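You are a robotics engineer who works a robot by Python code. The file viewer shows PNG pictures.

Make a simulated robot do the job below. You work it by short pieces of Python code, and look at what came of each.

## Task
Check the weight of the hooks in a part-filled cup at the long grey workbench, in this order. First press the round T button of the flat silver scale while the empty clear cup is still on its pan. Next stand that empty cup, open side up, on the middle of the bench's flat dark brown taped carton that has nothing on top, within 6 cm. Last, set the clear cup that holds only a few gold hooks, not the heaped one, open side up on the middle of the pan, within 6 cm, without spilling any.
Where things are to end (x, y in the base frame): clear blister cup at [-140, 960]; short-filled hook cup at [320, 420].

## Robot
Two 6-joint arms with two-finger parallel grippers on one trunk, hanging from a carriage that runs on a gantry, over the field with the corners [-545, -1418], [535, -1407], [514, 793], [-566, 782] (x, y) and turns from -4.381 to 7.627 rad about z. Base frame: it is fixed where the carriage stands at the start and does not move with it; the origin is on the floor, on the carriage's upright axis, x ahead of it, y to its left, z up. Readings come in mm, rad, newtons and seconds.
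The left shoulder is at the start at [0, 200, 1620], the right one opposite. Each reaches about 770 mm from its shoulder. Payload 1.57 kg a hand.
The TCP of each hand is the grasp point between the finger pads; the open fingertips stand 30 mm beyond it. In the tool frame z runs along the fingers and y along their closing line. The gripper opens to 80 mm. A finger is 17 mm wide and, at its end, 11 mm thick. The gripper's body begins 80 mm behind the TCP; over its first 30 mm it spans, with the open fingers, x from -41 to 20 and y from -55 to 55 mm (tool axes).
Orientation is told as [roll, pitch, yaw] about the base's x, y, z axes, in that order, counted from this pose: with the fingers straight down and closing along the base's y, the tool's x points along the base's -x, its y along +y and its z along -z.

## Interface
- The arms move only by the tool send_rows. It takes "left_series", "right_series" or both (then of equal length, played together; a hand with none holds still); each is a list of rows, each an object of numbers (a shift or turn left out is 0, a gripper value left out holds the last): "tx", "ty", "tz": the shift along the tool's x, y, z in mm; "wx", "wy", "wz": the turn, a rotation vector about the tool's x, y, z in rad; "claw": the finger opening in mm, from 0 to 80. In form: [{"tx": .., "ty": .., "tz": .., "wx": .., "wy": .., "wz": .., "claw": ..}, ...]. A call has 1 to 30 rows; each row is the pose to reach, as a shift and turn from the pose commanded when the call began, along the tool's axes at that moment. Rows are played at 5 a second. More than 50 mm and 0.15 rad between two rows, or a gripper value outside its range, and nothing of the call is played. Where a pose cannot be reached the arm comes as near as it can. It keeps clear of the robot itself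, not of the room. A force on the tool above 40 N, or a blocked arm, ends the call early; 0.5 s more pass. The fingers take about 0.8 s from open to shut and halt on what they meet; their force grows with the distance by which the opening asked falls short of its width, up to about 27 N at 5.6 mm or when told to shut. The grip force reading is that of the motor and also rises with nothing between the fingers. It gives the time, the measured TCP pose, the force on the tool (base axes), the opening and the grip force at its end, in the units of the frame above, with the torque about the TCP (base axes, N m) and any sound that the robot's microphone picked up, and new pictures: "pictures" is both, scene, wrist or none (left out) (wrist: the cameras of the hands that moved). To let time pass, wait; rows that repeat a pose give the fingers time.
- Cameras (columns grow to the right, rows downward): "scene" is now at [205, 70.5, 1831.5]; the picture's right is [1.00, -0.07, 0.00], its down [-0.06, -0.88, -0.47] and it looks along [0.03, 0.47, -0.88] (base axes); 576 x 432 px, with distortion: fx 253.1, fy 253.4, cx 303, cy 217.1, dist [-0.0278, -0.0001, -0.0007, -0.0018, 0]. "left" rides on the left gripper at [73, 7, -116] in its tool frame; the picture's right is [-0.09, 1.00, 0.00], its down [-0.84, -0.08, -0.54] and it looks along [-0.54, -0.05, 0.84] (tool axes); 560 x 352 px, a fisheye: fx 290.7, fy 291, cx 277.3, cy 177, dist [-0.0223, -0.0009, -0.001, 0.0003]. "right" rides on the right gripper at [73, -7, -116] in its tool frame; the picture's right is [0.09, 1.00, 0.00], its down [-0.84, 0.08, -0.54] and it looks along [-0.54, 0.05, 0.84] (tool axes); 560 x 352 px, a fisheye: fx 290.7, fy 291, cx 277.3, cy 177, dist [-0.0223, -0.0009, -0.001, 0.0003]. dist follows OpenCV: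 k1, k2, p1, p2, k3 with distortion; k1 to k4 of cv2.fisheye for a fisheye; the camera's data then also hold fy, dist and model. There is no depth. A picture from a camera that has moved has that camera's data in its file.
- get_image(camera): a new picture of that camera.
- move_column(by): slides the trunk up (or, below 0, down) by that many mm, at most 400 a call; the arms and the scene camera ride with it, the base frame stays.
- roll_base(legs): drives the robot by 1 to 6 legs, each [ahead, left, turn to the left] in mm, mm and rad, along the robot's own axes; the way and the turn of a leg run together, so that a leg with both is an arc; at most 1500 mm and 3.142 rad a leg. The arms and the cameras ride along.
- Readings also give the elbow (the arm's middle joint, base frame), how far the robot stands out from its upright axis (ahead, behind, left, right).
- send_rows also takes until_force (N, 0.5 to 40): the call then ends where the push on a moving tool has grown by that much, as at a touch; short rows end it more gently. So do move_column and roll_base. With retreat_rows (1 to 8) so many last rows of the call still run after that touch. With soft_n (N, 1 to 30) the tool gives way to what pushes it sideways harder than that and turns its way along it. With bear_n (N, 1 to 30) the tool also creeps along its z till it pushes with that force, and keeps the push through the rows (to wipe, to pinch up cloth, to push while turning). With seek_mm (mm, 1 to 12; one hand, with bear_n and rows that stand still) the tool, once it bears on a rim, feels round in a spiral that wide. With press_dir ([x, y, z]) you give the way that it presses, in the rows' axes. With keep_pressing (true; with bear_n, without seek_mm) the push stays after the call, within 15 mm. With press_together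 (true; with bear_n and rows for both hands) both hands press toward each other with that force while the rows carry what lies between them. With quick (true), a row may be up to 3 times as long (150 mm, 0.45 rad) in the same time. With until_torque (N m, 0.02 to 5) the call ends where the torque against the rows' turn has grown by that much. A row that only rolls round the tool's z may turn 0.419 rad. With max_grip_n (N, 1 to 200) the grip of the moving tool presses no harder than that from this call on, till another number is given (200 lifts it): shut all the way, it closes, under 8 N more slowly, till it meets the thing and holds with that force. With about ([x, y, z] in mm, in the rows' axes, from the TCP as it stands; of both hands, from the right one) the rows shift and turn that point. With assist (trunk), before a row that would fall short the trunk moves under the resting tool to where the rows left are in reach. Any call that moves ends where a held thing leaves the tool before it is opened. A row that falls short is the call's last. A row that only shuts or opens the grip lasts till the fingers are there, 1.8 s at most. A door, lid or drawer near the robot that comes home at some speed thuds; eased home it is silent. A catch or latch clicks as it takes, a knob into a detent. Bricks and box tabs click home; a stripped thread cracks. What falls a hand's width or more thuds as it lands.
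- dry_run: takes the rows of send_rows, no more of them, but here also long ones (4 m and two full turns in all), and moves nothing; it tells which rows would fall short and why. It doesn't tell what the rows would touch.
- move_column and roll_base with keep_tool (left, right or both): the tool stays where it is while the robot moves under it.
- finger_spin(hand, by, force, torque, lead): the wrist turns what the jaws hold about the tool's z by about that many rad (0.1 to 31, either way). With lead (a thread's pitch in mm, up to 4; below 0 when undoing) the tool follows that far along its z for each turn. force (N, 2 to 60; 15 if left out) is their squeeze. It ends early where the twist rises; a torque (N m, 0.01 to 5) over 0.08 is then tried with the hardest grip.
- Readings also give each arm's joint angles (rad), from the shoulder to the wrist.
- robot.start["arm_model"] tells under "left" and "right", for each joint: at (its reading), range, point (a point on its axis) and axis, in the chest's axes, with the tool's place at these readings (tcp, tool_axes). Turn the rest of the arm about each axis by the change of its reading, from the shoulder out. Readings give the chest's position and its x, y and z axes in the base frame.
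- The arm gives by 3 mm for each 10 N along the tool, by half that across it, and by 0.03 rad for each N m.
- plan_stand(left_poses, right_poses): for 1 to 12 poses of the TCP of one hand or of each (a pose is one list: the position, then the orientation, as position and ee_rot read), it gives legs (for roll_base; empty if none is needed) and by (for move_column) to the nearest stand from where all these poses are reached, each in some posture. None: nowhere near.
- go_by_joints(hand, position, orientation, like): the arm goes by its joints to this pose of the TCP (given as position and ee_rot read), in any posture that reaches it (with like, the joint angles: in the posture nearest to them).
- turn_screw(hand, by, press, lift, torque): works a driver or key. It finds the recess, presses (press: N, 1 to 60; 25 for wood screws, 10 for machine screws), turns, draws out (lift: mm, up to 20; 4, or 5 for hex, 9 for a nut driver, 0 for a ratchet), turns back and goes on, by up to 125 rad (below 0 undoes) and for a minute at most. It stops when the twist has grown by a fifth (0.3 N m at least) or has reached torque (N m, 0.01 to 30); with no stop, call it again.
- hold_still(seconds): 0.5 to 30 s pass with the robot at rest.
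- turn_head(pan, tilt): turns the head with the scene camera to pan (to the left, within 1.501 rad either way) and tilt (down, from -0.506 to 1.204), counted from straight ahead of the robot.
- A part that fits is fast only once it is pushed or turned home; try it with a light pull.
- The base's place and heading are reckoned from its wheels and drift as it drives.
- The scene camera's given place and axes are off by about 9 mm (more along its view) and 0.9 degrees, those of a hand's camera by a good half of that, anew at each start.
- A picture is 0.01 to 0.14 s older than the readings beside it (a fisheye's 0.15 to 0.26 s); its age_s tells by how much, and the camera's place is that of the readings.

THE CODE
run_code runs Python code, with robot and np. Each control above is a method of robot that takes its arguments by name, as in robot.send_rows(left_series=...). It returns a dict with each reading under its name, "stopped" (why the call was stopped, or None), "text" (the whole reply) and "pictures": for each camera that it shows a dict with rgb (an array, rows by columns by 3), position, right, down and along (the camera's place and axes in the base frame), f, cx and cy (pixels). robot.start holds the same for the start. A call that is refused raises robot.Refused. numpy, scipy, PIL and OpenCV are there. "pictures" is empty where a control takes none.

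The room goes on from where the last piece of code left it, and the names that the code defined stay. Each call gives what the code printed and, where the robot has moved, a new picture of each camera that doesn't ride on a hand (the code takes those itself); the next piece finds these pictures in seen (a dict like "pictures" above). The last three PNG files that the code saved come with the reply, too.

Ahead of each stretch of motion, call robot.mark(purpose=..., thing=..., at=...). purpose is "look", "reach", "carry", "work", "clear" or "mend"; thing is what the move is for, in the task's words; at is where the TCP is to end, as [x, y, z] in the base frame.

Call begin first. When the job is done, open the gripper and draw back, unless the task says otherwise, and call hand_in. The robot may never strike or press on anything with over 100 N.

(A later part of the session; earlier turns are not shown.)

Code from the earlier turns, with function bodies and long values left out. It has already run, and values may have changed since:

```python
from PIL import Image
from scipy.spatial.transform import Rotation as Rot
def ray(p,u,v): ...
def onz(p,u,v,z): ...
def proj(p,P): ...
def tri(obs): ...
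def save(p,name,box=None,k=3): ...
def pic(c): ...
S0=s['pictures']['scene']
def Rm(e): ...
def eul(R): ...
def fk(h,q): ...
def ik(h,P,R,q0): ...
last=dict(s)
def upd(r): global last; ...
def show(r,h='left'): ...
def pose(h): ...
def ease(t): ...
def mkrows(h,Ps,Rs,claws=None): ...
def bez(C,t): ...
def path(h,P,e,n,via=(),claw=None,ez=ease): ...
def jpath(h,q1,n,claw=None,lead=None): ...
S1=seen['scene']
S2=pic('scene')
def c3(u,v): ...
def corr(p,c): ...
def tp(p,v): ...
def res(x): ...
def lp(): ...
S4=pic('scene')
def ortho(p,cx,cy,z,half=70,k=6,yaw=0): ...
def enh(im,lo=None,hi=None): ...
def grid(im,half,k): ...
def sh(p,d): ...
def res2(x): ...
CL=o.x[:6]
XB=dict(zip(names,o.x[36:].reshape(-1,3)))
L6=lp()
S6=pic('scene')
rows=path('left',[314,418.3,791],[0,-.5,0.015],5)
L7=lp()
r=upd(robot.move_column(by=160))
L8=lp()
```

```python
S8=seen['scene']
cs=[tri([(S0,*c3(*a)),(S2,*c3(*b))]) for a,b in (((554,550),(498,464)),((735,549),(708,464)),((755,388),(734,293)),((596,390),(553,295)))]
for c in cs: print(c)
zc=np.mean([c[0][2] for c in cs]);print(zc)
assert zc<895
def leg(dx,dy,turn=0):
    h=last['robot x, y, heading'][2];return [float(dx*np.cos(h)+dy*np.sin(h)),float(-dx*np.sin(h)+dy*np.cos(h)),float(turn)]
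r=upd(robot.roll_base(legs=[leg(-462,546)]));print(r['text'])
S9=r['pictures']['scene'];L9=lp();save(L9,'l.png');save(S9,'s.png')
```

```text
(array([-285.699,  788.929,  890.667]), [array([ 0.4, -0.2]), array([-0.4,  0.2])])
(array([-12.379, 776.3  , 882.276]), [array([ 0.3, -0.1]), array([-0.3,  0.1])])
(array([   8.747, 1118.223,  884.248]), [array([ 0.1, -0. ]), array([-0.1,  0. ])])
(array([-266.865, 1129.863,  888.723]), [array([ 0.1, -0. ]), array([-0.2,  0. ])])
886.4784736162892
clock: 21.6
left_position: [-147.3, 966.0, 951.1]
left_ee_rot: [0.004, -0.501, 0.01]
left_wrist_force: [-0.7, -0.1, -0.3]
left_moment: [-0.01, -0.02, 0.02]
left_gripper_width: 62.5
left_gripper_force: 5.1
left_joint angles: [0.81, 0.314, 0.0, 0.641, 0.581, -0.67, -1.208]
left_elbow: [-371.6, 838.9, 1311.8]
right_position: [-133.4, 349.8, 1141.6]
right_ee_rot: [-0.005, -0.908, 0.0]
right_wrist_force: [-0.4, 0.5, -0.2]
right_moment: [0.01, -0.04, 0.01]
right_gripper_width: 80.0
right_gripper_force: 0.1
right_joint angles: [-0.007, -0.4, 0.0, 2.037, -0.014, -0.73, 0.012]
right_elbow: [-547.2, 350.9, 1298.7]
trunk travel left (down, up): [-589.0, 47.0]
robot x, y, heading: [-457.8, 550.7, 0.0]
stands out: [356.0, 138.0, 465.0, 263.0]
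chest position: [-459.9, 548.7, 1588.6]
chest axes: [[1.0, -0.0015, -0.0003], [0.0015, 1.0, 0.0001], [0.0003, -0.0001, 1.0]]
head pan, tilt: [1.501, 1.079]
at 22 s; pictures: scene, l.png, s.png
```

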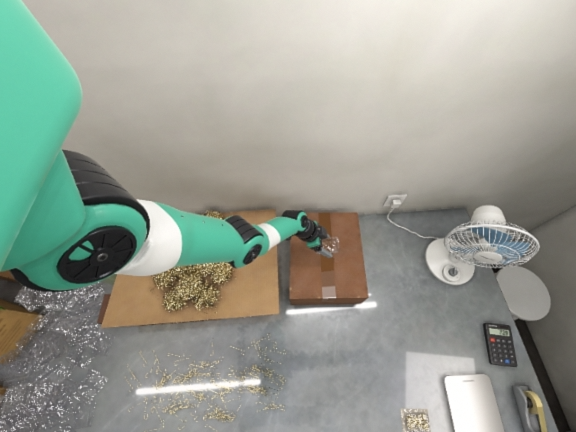

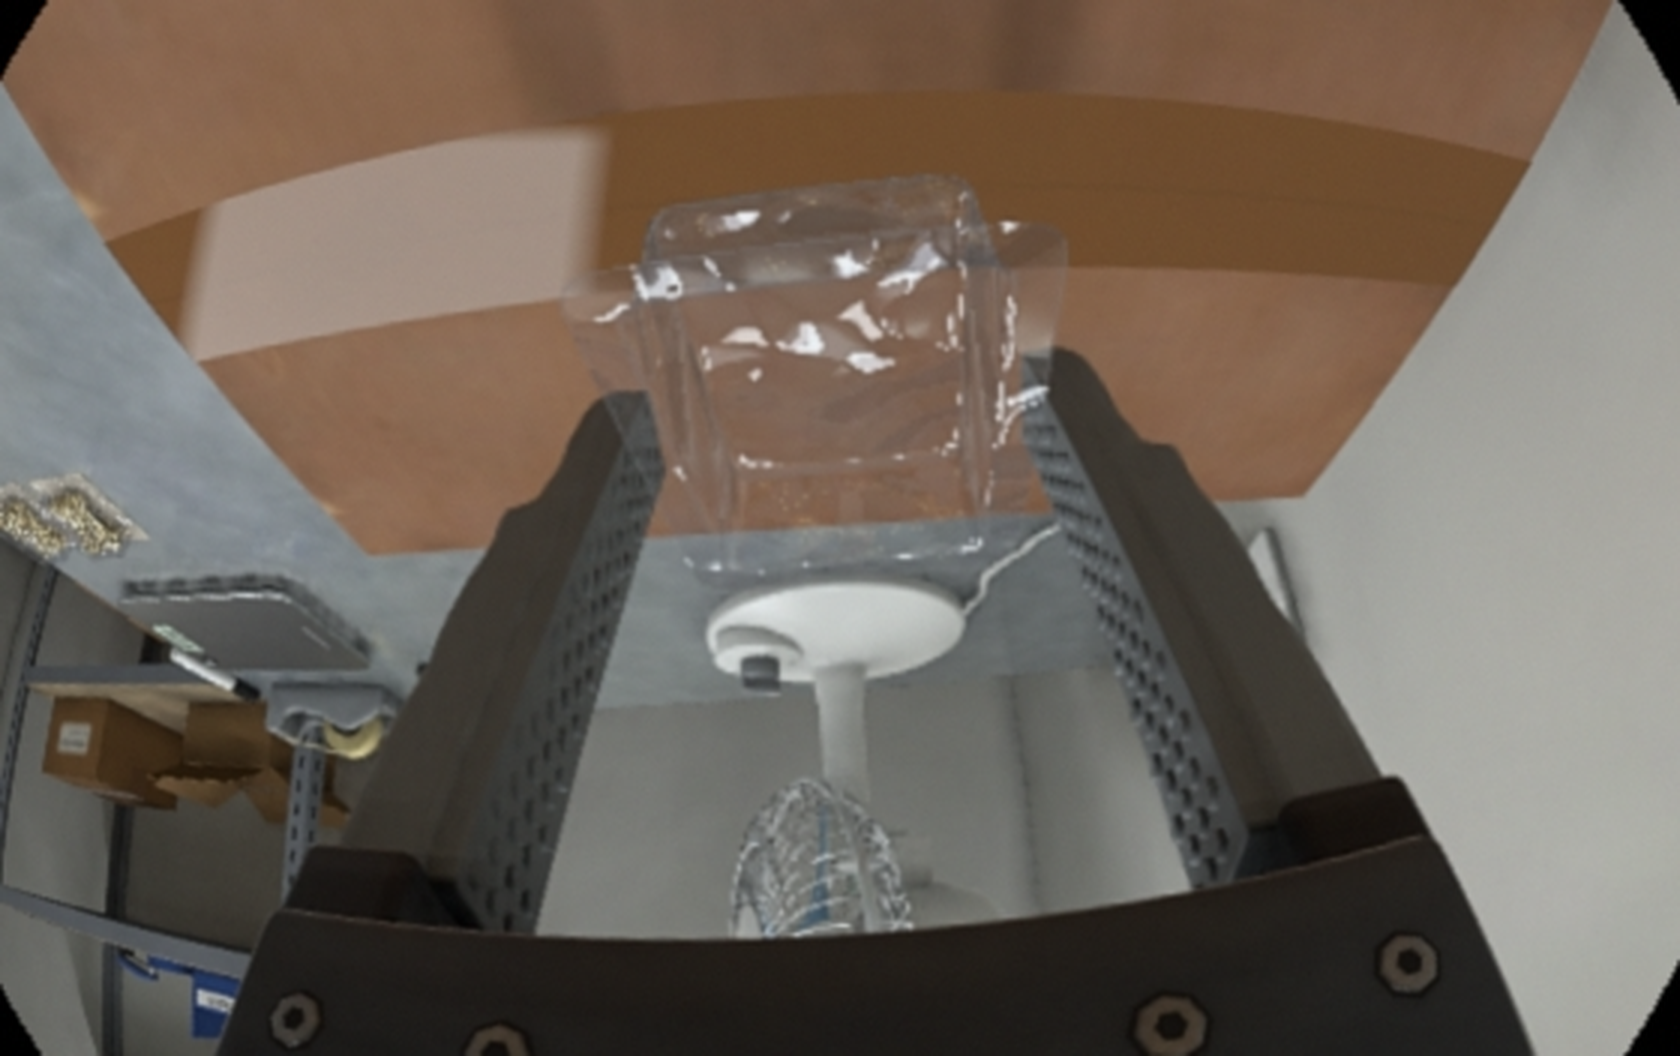

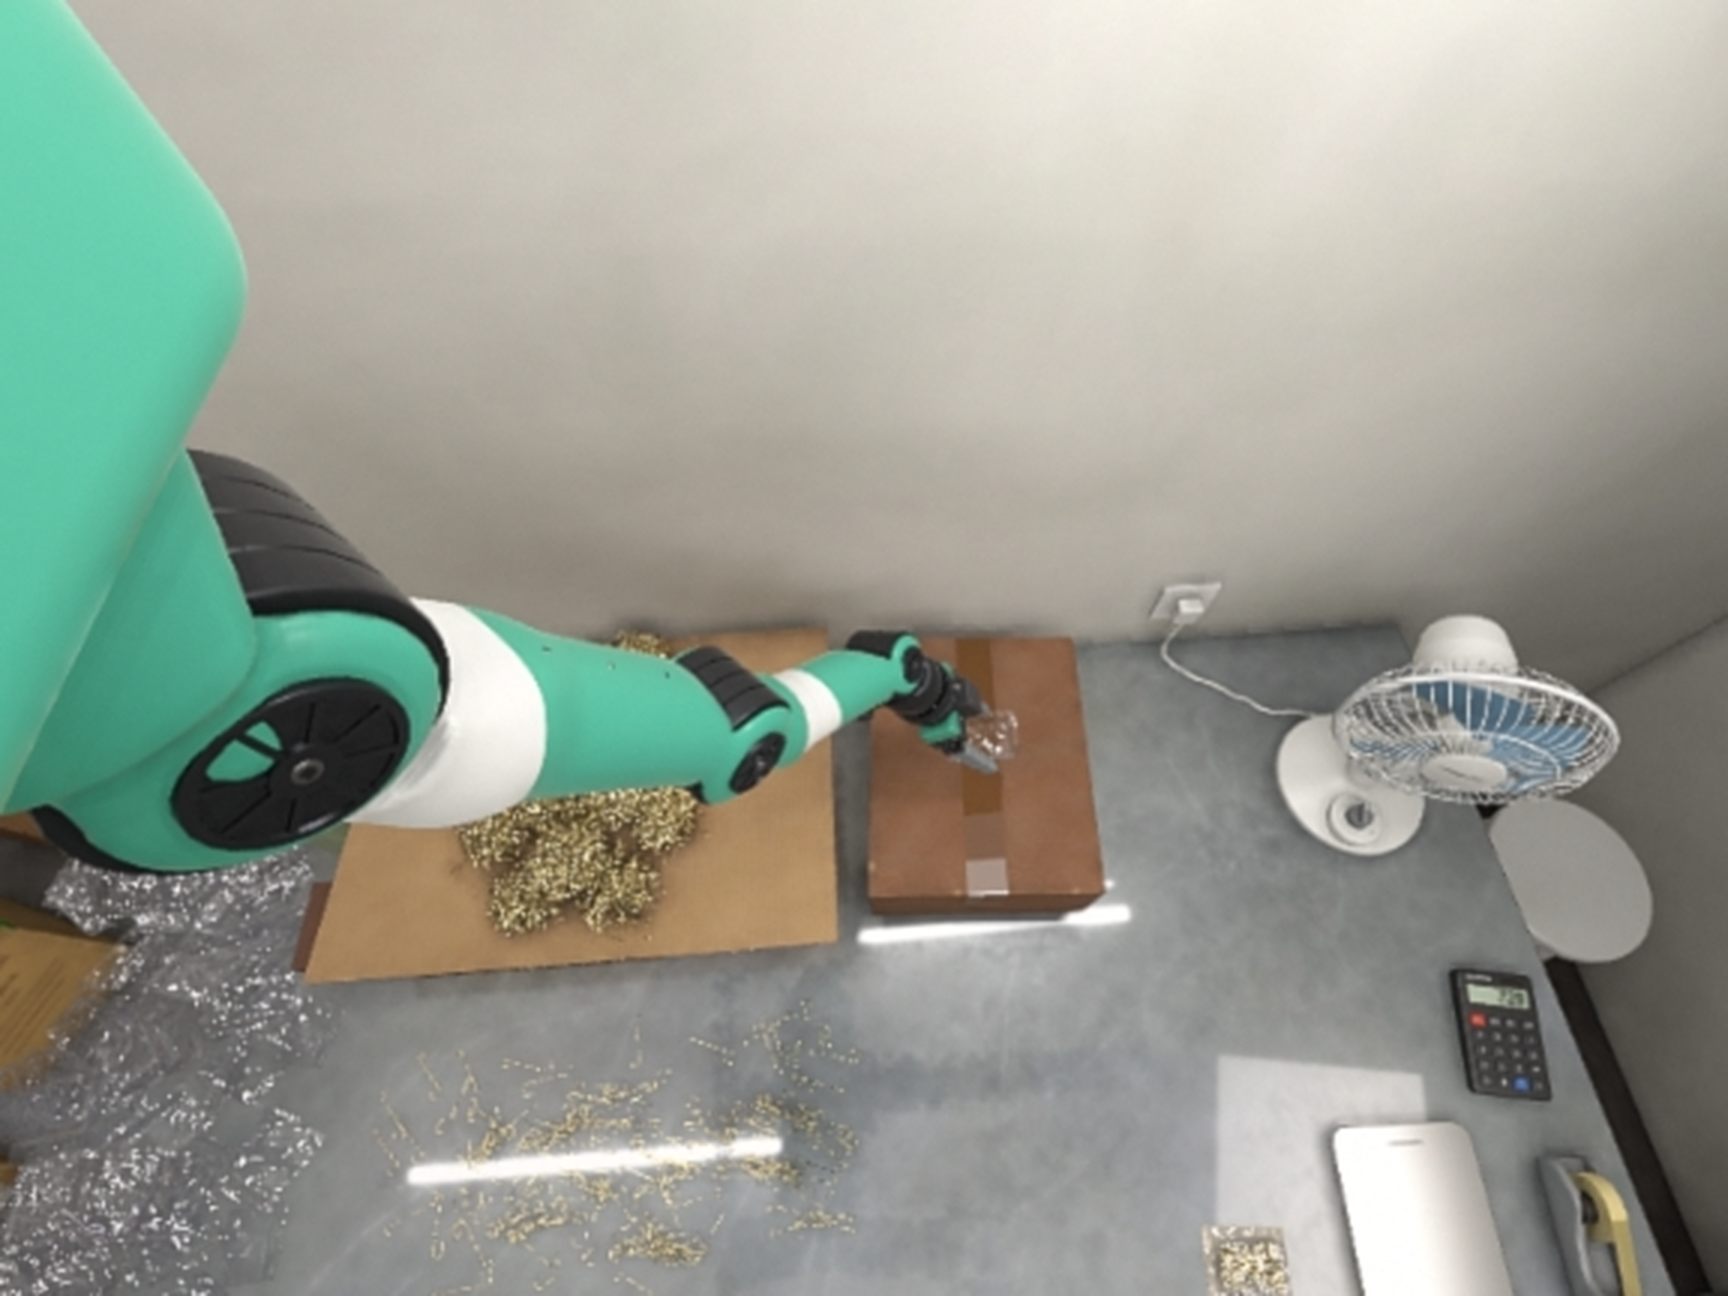

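```python
Q9=corr(L9,CL)
for nm,a,b,c,d in (('fl',(554,550),(498,464),(868,899),None),('fr',(735,549),(708,464),(1105,892),(370,554)),('br',(755,388),(734,293),(1072,638),(1305,495))):
    ob=[(S0,*c3(*a)),(S2,*c3(*b)),(S9,*c3(*c))];print(nm,tri(ob))
    if d: print('  with hand',tri(ob+[(Q9,*c3(*d))]), [onz(Q9,*c3(*d),z) for z in (870,880,890)])
print('calc blue',tri([(S0,230+1021/8-.44,200+291/8-.44),(S2,*c3(1101,651)),(S9,*c3(1521,1084))]),XB['blue'])
for z in (870,880,890):
    pts=[onz(Q9,*c3(*d),z) for d in ((105,241),(197,362),(1530,162),(1456,287))]
    print(z,np.mean(pts,0),np.linalg.norm(pts[0]-pts[2]),np.linalg.norm(pts[0]-pts[1]),np.linalg.norm(onz(Q9,*c3(370,554),z)-onz(Q9,*c3(1305,495),z)), np.linalg.norm(onz(S9,*c3(1105,892),z)-onz(S9,*c3(1072,638),z)))
```

```text
fl (array([-288.281,  788.841,  888.986]), [array([-0.1,  0.1]), array([-0.9,  0.6]), array([ 1. , -0.9])])
fr (array([-12.349, 774.673, 883.711]), [array([0.2, 0. ]), array([-0.4,  0.1]), array([ 0.2, -0.2])])
  with hand (array([-11.352, 782.653, 874.055]), [array([ 0.9, -0.2]), array([0.5, 0.3]), array([-0.6, -2. ]), array([-7.4, -1.2])]) [array([ -0.176, 785.135, 870.   ]), array([-17.701, 798.068, 880.   ]), array([-35.226, 811.001, 890.   ])]
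br (array([   8.044, 1117.64 ,  883.795]), [array([-0. ,  0.1]), array([-0.3,  0.2]), array([ 0.4, -0.4])])
  with hand (array([   6.961, 1127.301,  874.785]), [array([0.1, 0.2]), array([-0. ,  0.6]), array([-0.7, -1.3]), array([-3.1,  1.7])]) [array([  12.533, 1135.616,  870.   ]), array([  -5.887, 1123.859,  880.   ]), array([ -24.307, 1112.101,  890.   ])]
calc blue (array([488.846, 525.725, 761.999]), [array([0.1, 0.1]), array([-0.4,  0.1]), array([ 0.3, -0.3])]) [496.453 534.645 750.768]
870 [-133.775  966.638  870.   ] 351.49456127852727 49.88335272810239 350.7114205904222 347.7633598552334
880 [-141.888  966.785  880.   ] 326.7325528372967 46.36918170697138 326.0045826652275 344.0259782340059
890 [-150.001  966.931  890.   ] 301.9705443960661 42.85501068584039 301.29774474003267 340.2885966127783
at 22 s; pictures: none, as the robot has not moved
```

```python
robot.mark(purpose='carry',thing='empty clear cup',at=[-147,966,906])
r=upd(robot.move_column(by=-41));show(r)
P0,Rc=pose('left')
rows=mkrows('left',[P0+[0,0,-1.3*(i+1)] for i in range(8)],[Rc]*8)
print(robot.dry_run(left_series=rows)['text'])
r=upd(robot.send_rows(left_series=rows,until_force=1.5));print(r['text'])
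L10=lp();save(L10,'l.png')
```

```text
{'stopped': None, 'clock': 22.6, 'left_position': [-145.4, 966.4, 911.3], 'left_ee_rot': [0.004, -0.501, 0.01], 'left_wrist_force': [-0.7, 0.1, 1.8], 'left_gripper_width': 62.5, 'left_gripper_force': 4.6, 'left_joint angles': [0.81, 0.311, 0.0, 0.648, 0.578, -0.672, -1.203], 'chest position': [-460.0, 548.3, 1548.4], 'robot x, y, heading': [-457.5, 550.3, 0.0]}
every row is in reach
clock: 23.8
left_position: [-146.6, 966.0, 909.3]
left_ee_rot: [0.004, -0.501, 0.01]
left_wrist_force: [-0.6, -0.8, 2.1]
left_moment: [-0.02, -0.02, 0.02]
left_gripper_width: 62.7
left_gripper_force: 4.7
left_joint angles: [0.812, 0.326, 0.0, 0.606, 0.597, -0.653, -1.227]
left_elbow: [-372.3, 841.2, 1273.2]
right_position: [-132.2, 349.4, 1099.6]
right_ee_rot: [-0.005, -0.908, 0.0]
right_wrist_force: [-0.9, 1.0, 0.5]
right_moment: [-0.01, 0.01, 0.02]
right_gripper_width: 80.0
right_gripper_force: 0.2
right_joint angles: [-0.007, -0.4, 0.0, 2.035, -0.01, -0.728, 0.01]
right_elbow: [-545.6, 350.6, 1257.0]
left joints allow a turn about the tool's z of: [1.745, -4.189]
trunk travel left (down, up): [-548.0, 88.0]
robot x, y, heading: [-457.5, 550.3, 0.0]
stands out: [356.0, 138.0, 465.0, 263.0]
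chest position: [-460.0, 548.3, 1548.3]
chest axes: [[1.0, -0.0015, 0.0], [0.0015, 1.0, 0.0], [0.0, 0.0, 1.0]]
head pan, tilt: [1.499, 1.079]
stopped in row 4 (left hand): the force on the tool changed by as much as was asked; the commanded pose now lies on the row's line, as far along as the tool got
at 24 s; pictures: scene, l.png
```

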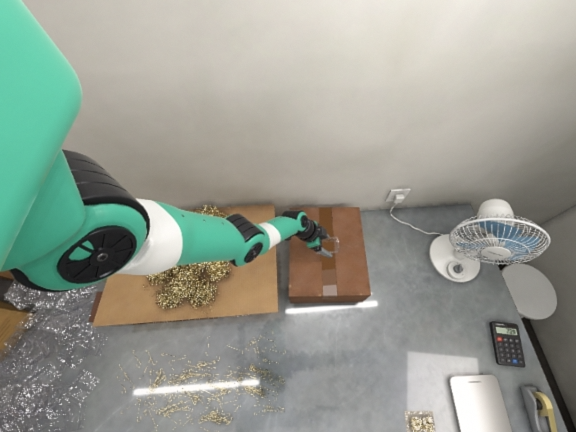

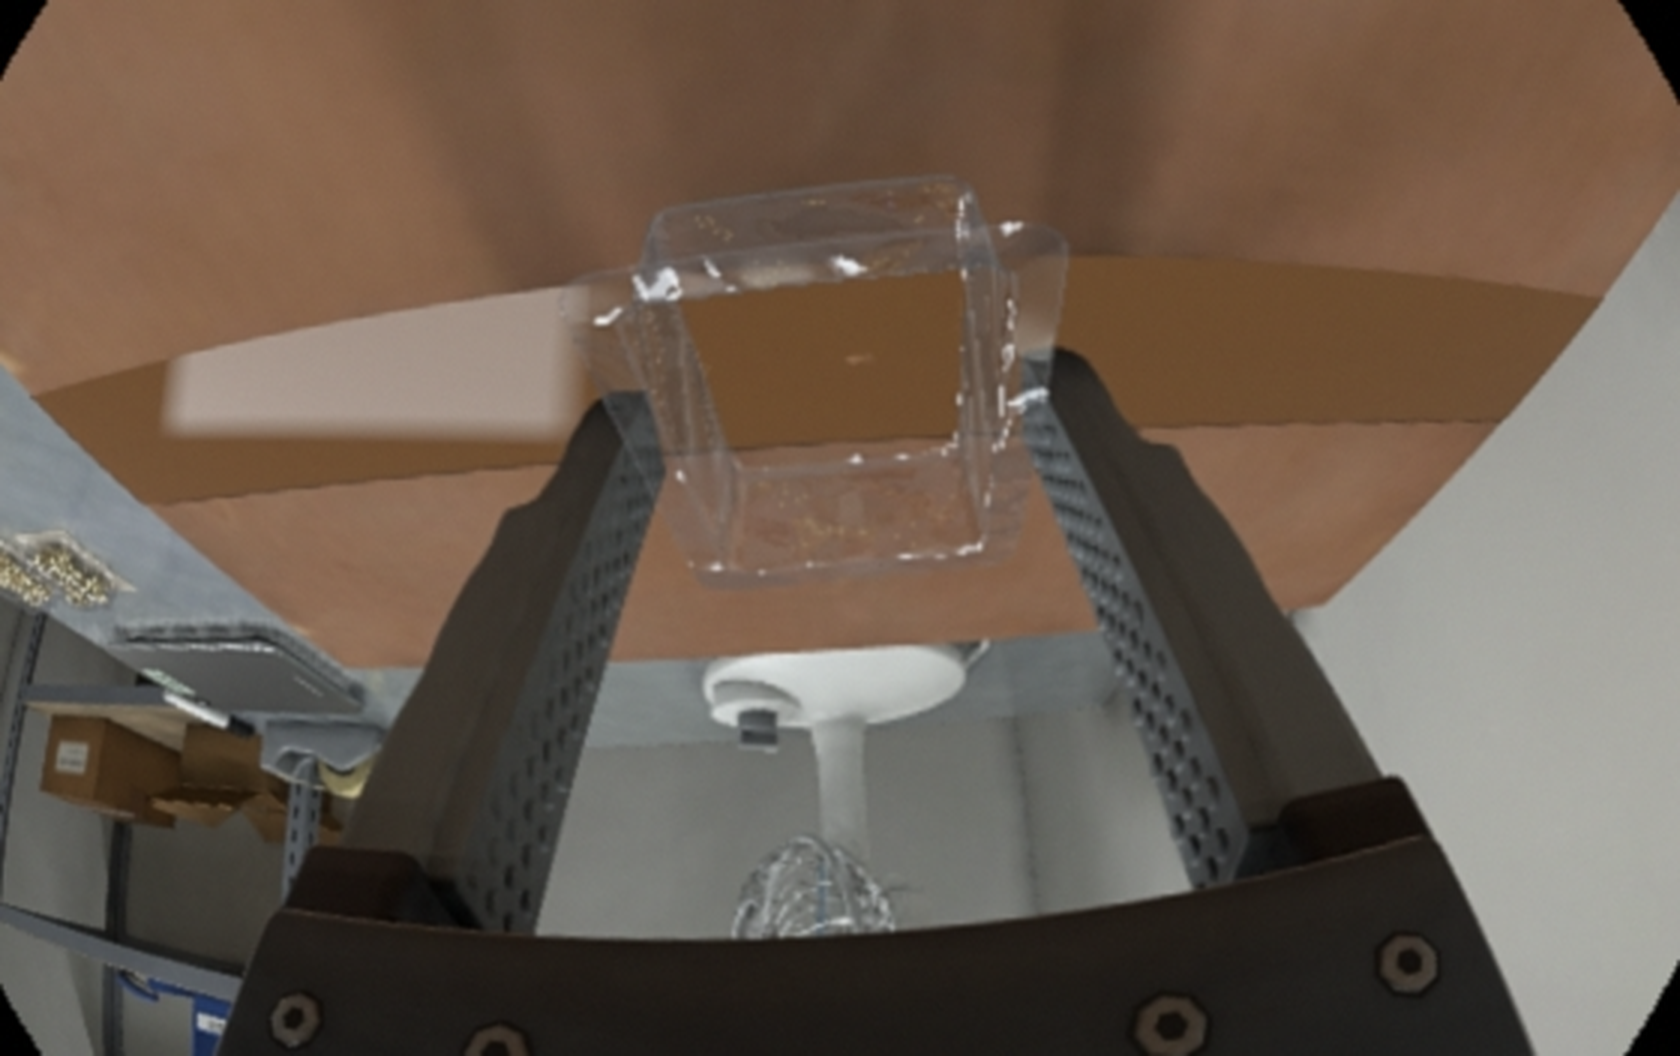

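```python
ims=[]
for p in (S0,S1,S8,S2,S4,S6):
    ims.append(ortho(p,-800,290,762,90,3).astype(float))
A=[enh(np.mean(ims[:2],0)),enh(ims[2]),enh(np.mean(ims[3:],0))]
Image.fromarray(np.hstack([grid(a,90,3) for a in A])).save('a.png')
Image.fromarray(ortho(S8,-900,350,762,250,2)).save('b.png')
```

```text
at 24 s; pictures: a.png, b.png
```

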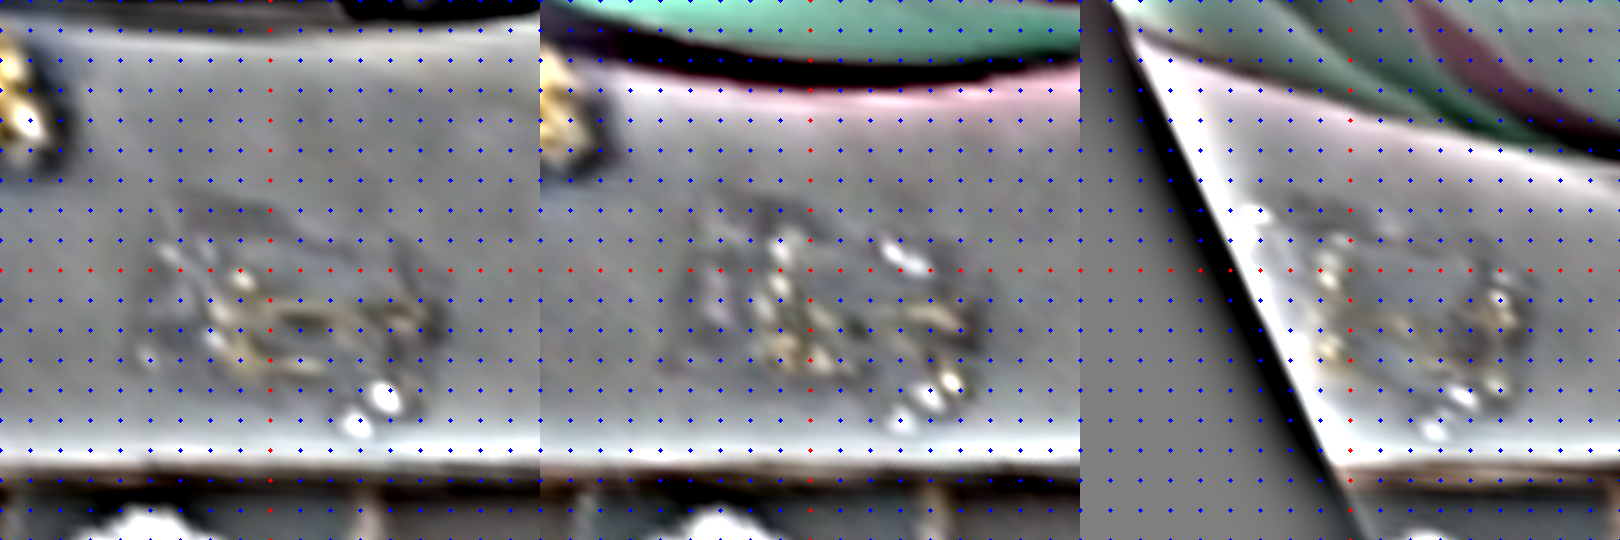

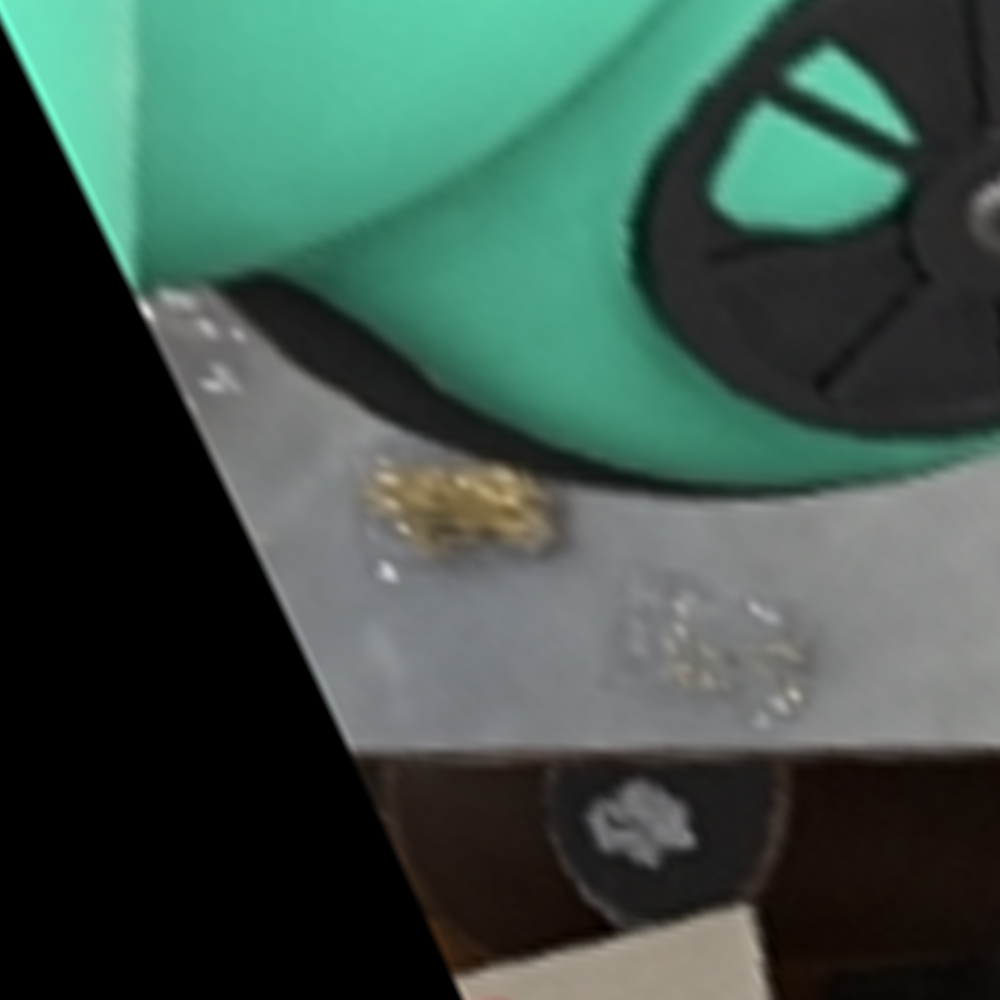

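```python
print('cardboard',tri([(S0,*c3(529,585)),(S2,*c3(466,503)),(S9,*c3(837,941))]))
print('pile rear',tri([(S0,*c3(405,385)),(S2,*c3(338,288)),(S9,*c3(640,638))]))
print('pile front',tri([(S0,*c3(410,500)),(S2,*c3(335,410)),(S9,*c3(665,815))]))
P0,Rc=pose('left');C=np.array(last['chest position'])
Pe=np.array([-212,918,995.])
Ps=[P0];Rs=[Rc];cl=[80]
n=9
for i in range(n):
    t=ease((i+1)/n);P=bez([P0,P0+[-14,0,38],P0+[-40,-5,60],Pe],t)
    w=ease(np.clip((P[2]-P0[2]-24)/(Pe[2]-P0[2]-24),0,1));w=.5*w+.5*np.clip((P[2]-P0[2]-24)/(Pe[2]-P0[2]-24),0,1)
    Ps.append(P);Rs.append(Rm([0,-.5-.06*w,.01+.59*w]));cl.append(80)
rows=mkrows('left',Ps,Rs,cl)
for P,R in zip(Ps,Rs):
    q,e=ik('left',P-C,R,last['left_joint angles']);print(P,eul(R),round(e,1),q)
print(robot.dry_run(left_series=rows)['text'])
```

```text
cardboard (array([-329.711,  745.816,  865.951]), [array([-0.2, -0.4]), array([-0.1,  0.6]), array([ 0.3, -0.2])])
pile rear (array([-580.948, 1138.532,  916.665]), [array([ 0.8, -0.2]), array([-0.5, -0.1]), array([-0.5,  0.3])])
pile front (array([-532.265,  903.455,  892.596]), [array([ 0.1, -0.2]), array([-0.7,  0.5]), array([ 0.6, -0.4])])
[-146.6  966.   909.3] [ 0.004 -0.501  0.01 ] 0.0 [ 0.811  0.321  0.     0.625  0.588 -0.665 -1.217]
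[-148.082  965.981  913.154] [ 0.   -0.5   0.01] 0.0 [ 0.816  0.297  0.     0.688  0.563 -0.705 -1.189]
[-152.448  965.695  922.962] [ 0.   -0.5   0.01] 0.0 [ 0.826  0.238  0.     0.835  0.517 -0.786 -1.133]
[-159.689  964.417  935.973] [ 0.    -0.501  0.024] 0.0 [ 0.839  0.169  0.     1.003  0.475 -0.871 -1.069]
[-169.461  960.998  949.921] [ 0.    -0.513  0.142] 0.0 [ 0.829  0.067  0.     1.198  0.41  -0.897 -0.884]
[-180.825  954.363  963.35 ] [ 0.    -0.529  0.295] 0.0 [ 0.794 -0.037  0.     1.375  0.316 -0.889 -0.643]
[-192.343  944.357  975.414] [ 0.    -0.543  0.436] 0.0 [ 0.738 -0.129  0.     1.517  0.201 -0.875 -0.39 ]
[-202.38   932.531  985.407] [-0.    -0.553  0.535] 0.0 [ 0.674 -0.202  0.     1.624  0.095 -0.875 -0.179]
[-209.385  922.291  992.368] [ 0.    -0.559  0.586] 0.0 [ 0.622 -0.251  0.     1.692  0.025 -0.884 -0.047]
[-212.  918.  995.] [-0.   -0.56  0.6 ] 0.0 [ 0.602 -0.268  0.     1.717  0.002 -0.889 -0.003]
every row is in reach
at 24 s; pictures: scene
```

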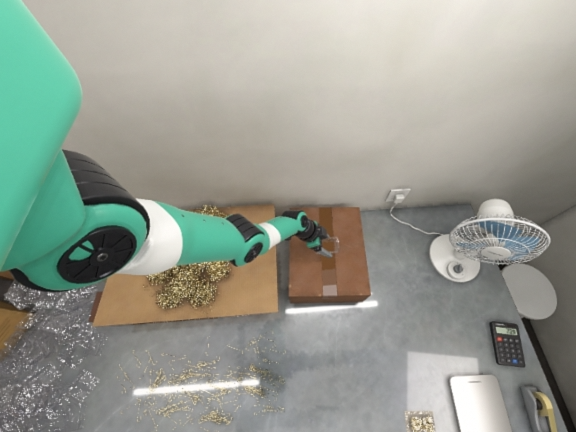

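```python
Ps=[P0];Rs=[Rc];cl=[80];n=11
for i in range(n):
    t=ease((i+1)/n);P=bez([P0,P0+[-14,0,38],P0+[-40,-5,60],Pe],t)
    u=np.clip((P[2]-P0[2]-24)/(Pe[2]-P0[2]-24),0,1);w=.5*ease(u)+.5*u
    Ps.append(P);Rs.append(Rm([0,-.5-.06*w,.01+.59*w]));cl.append(80)
rows=mkrows('left',Ps,Rs,cl)
rows[0]=dict(tx=0.,ty=0.,tz=0.,wx=0.,wy=0.,wz=0.,claw=80.)
robot.mark(purpose='clear',thing='empty clear cup',at=[-212,918,995])
r=upd(robot.send_rows(left_series=rows));show(r);print(r['text'][-200:])
L11=lp();save(L11,'l.png');S11=pic('scene');save(S11,'s.png',(270,190,390,310),8)
```

```text
{'stopped': None, 'clock': 27.3, 'left_position': [-212.0, 919.1, 993.6], 'left_ee_rot': [-0.001, -0.56, 0.598], 'left_wrist_force': [0.3, -1.0, -0.7], 'left_gripper_width': 79.5, 'left_gripper_force': 0.2, 'left_joint angles': [0.606, -0.269, 0.0, 1.716, 0.003, -0.887, -0.007], 'chest position': [-460.0, 548.3, 1548.4], 'robot x, y, heading': [-457.5, 550.3, 0.0]}
57.5, 550.3, 0.0]
stands out: [356.0, 138.0, 425.0, 263.0]
chest position: [-460.0, 548.3, 1548.4]
chest axes: [[1.0, -0.0015, 0.0], [0.0015, 1.0, 0.0], [0.0, 0.0, 1.0]]
head pan, tilt: [1.499, 1.079]
at 27 s; pictures: scene, l.png, s.png
```

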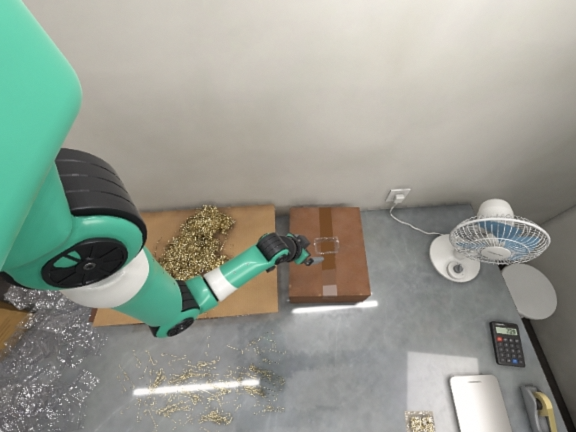

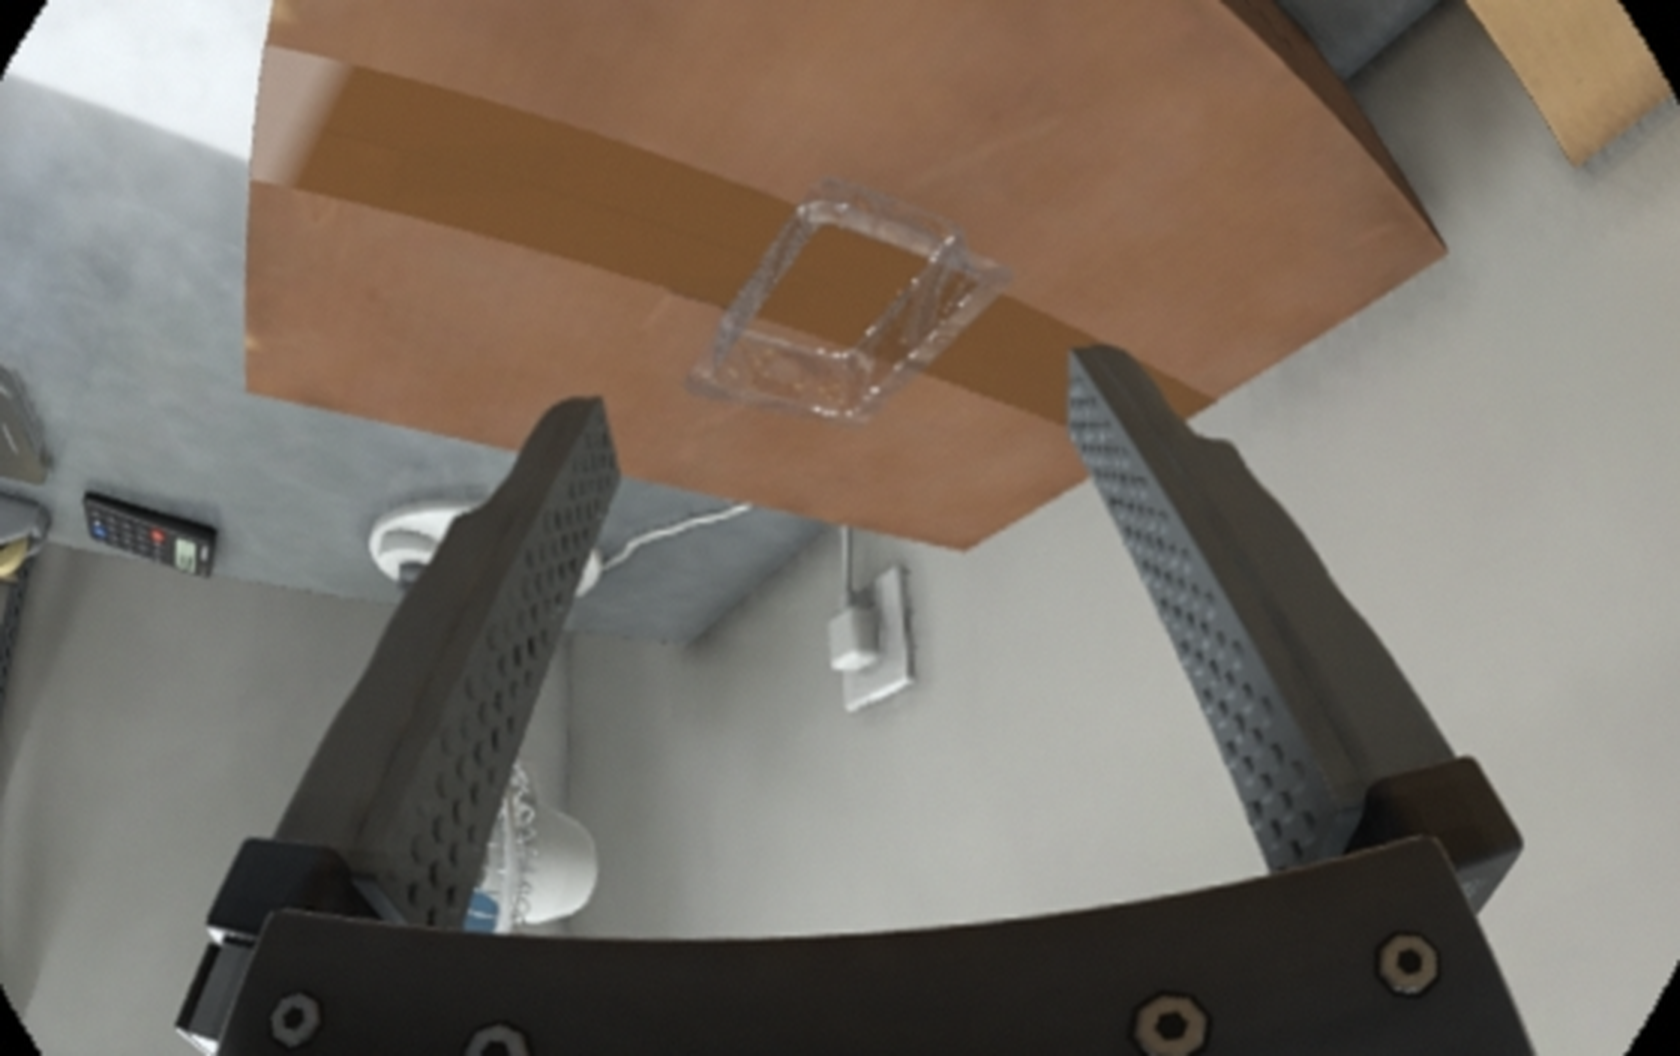

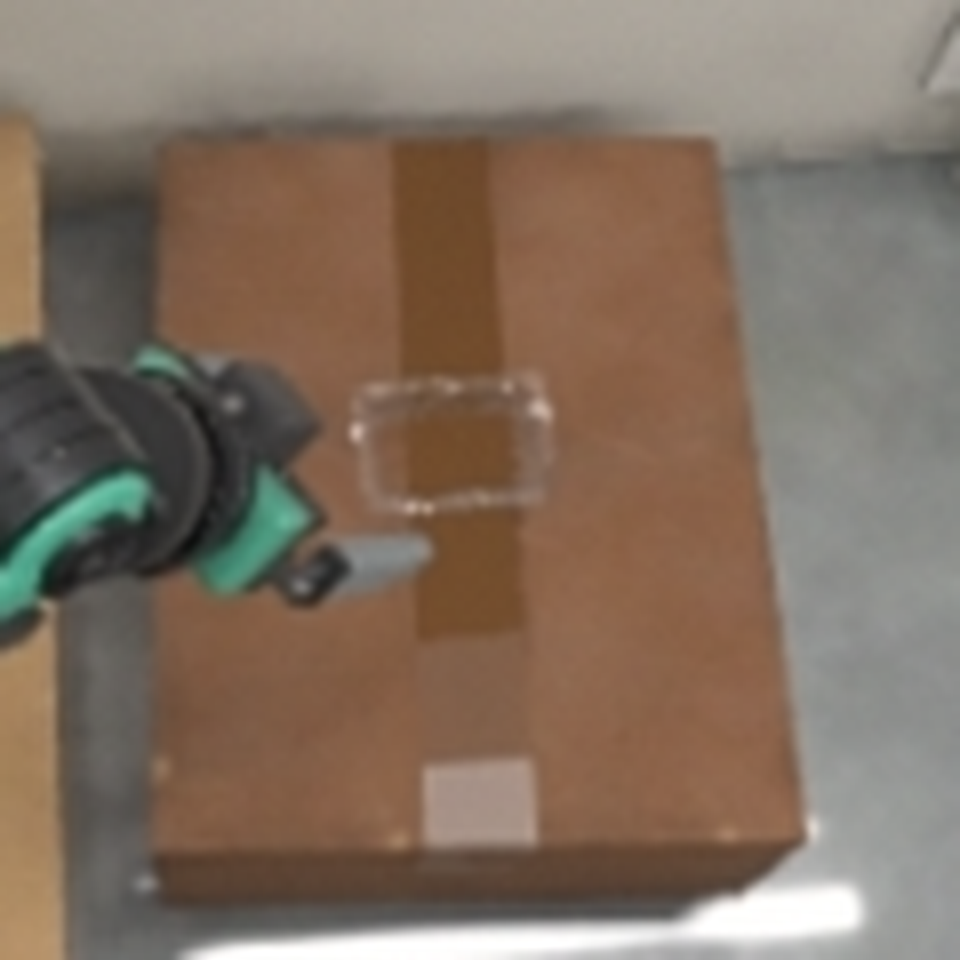

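```python
def arcleg(x,y,h):
    x0,y0,h0=last['robot x, y, heading'];th=h-h0
    d=Rot.from_euler('z',-h0).apply([x-x0,y-y0,0])[:2]
    if abs(th)<1e-4: return [float(d[0]),float(d[1]),0.]
    V=np.array([[np.sin(th),-(1-np.cos(th))],[1-np.cos(th),np.sin(th)]])/th
    u=np.linalg.solve(V,d);return [float(u[0]),float(u[1]),float(th)]
def body(P):
    x0,y0,h0=last['robot x, y, heading'];return Rot.from_euler('z',-h0).apply(np.array(P)-[x0,y0,0])
v=body(last['left_position']);yaw=np.radians(163);h1=yaw-.598
hov=np.array([-788,281,0])-85*np.array([np.cos(yaw),np.sin(yaw),0])
b1=hov-Rot.from_euler('z',h1).apply(v);print(v,hov,b1,h1,arcleg(b1[0],b1[1],h1))
r=robot.plan_stand(left_poses=[[-780,280,775,0,-.5,float(yaw)]]);print(r)
```

```text
[245.5 368.8 993.6] [-706.714  256.148    0.   ] [-265.42   295.428 -993.6  ] 2.2468866807507575 [-182.79852571144716, -353.1729157430463, 2.2468866807507575]
{'stopped': None, 'text': 'legs: [[-96.8, -365.2, 0.0]]\nby: -200.0', 'legs': [[-96.8, -365.2, 0.0]], 'by': -200.0, 'pictures': {}}
at 27 s; pictures: scene
```

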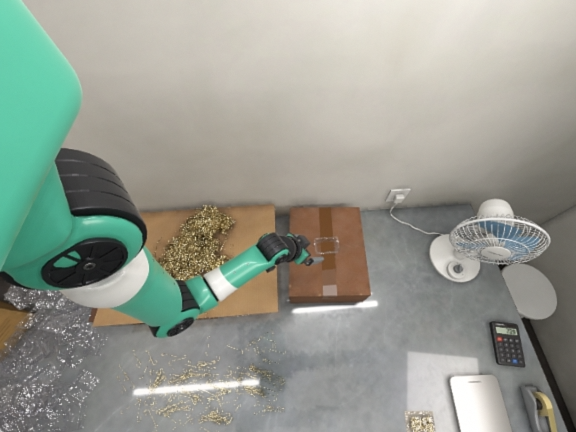

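```python
hov=np.array([-788,281,0])-68*np.array([np.cos(yaw),np.sin(yaw),0])
b1=hov-Rot.from_euler('z',h1).apply(v);lg=arcleg(b1[0],b1[1],h1);print(b1,lg)
robot.mark(purpose='reach',thing='clear cup with a few gold hooks',at=[float(hov[0]),float(hov[1]),870])
r=upd(robot.roll_base(legs=[lg]));print(r['text'])
S12=pic('scene');L12=lp();save(L12,'l.png');save(S12,'s.png')
```

```text
[-281.677  300.398 -993.6  ] [-185.9776320237738, -332.2297829252636, 2.2468866807507575]
clock: 33.0
left_position: [-730.3, 267.3, 994.5]
left_ee_rot: [0.0, -0.557, 2.825]
left_wrist_force: [-0.4, -0.7, 0.5]
left_moment: [0.0, 0.0, 0.02]
left_gripper_width: 79.5
left_gripper_force: 0.0
left_joint angles: [0.606, -0.269, 0.0, 1.714, 0.005, -0.887, -0.007]
left_elbow: [-398.1, 157.4, 1247.0]
right_position: [-327.3, 676.6, 1099.0]
right_ee_rot: [-0.004, -0.908, 2.228]
right_wrist_force: [0.0, 0.9, 0.1]
right_moment: [0.01, 0.0, 0.01]
right_gripper_width: 80.0
right_gripper_force: 0.0
right_joint angles: [-0.007, -0.4, 0.0, 2.033, -0.012, -0.728, 0.01]
right_elbow: [-74.2, 348.9, 1256.5]
trunk travel left (down, up): [-548.0, 88.0]
robot x, y, heading: [-284.5, 294.2, 2.225]
stands out: [356.0, 138.0, 425.0, 263.0]
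chest position: [-286.3, 295.2, 1548.0]
chest axes: [[-0.6091, 0.7931, 0.0], [-0.7931, -0.6091, 0.0001], [0.0001, 0.0, 1.0]]
head pan, tilt: [1.499, 1.079]
cut short: leg 1
at 33 s; pictures: scene, l.png, s.png
```

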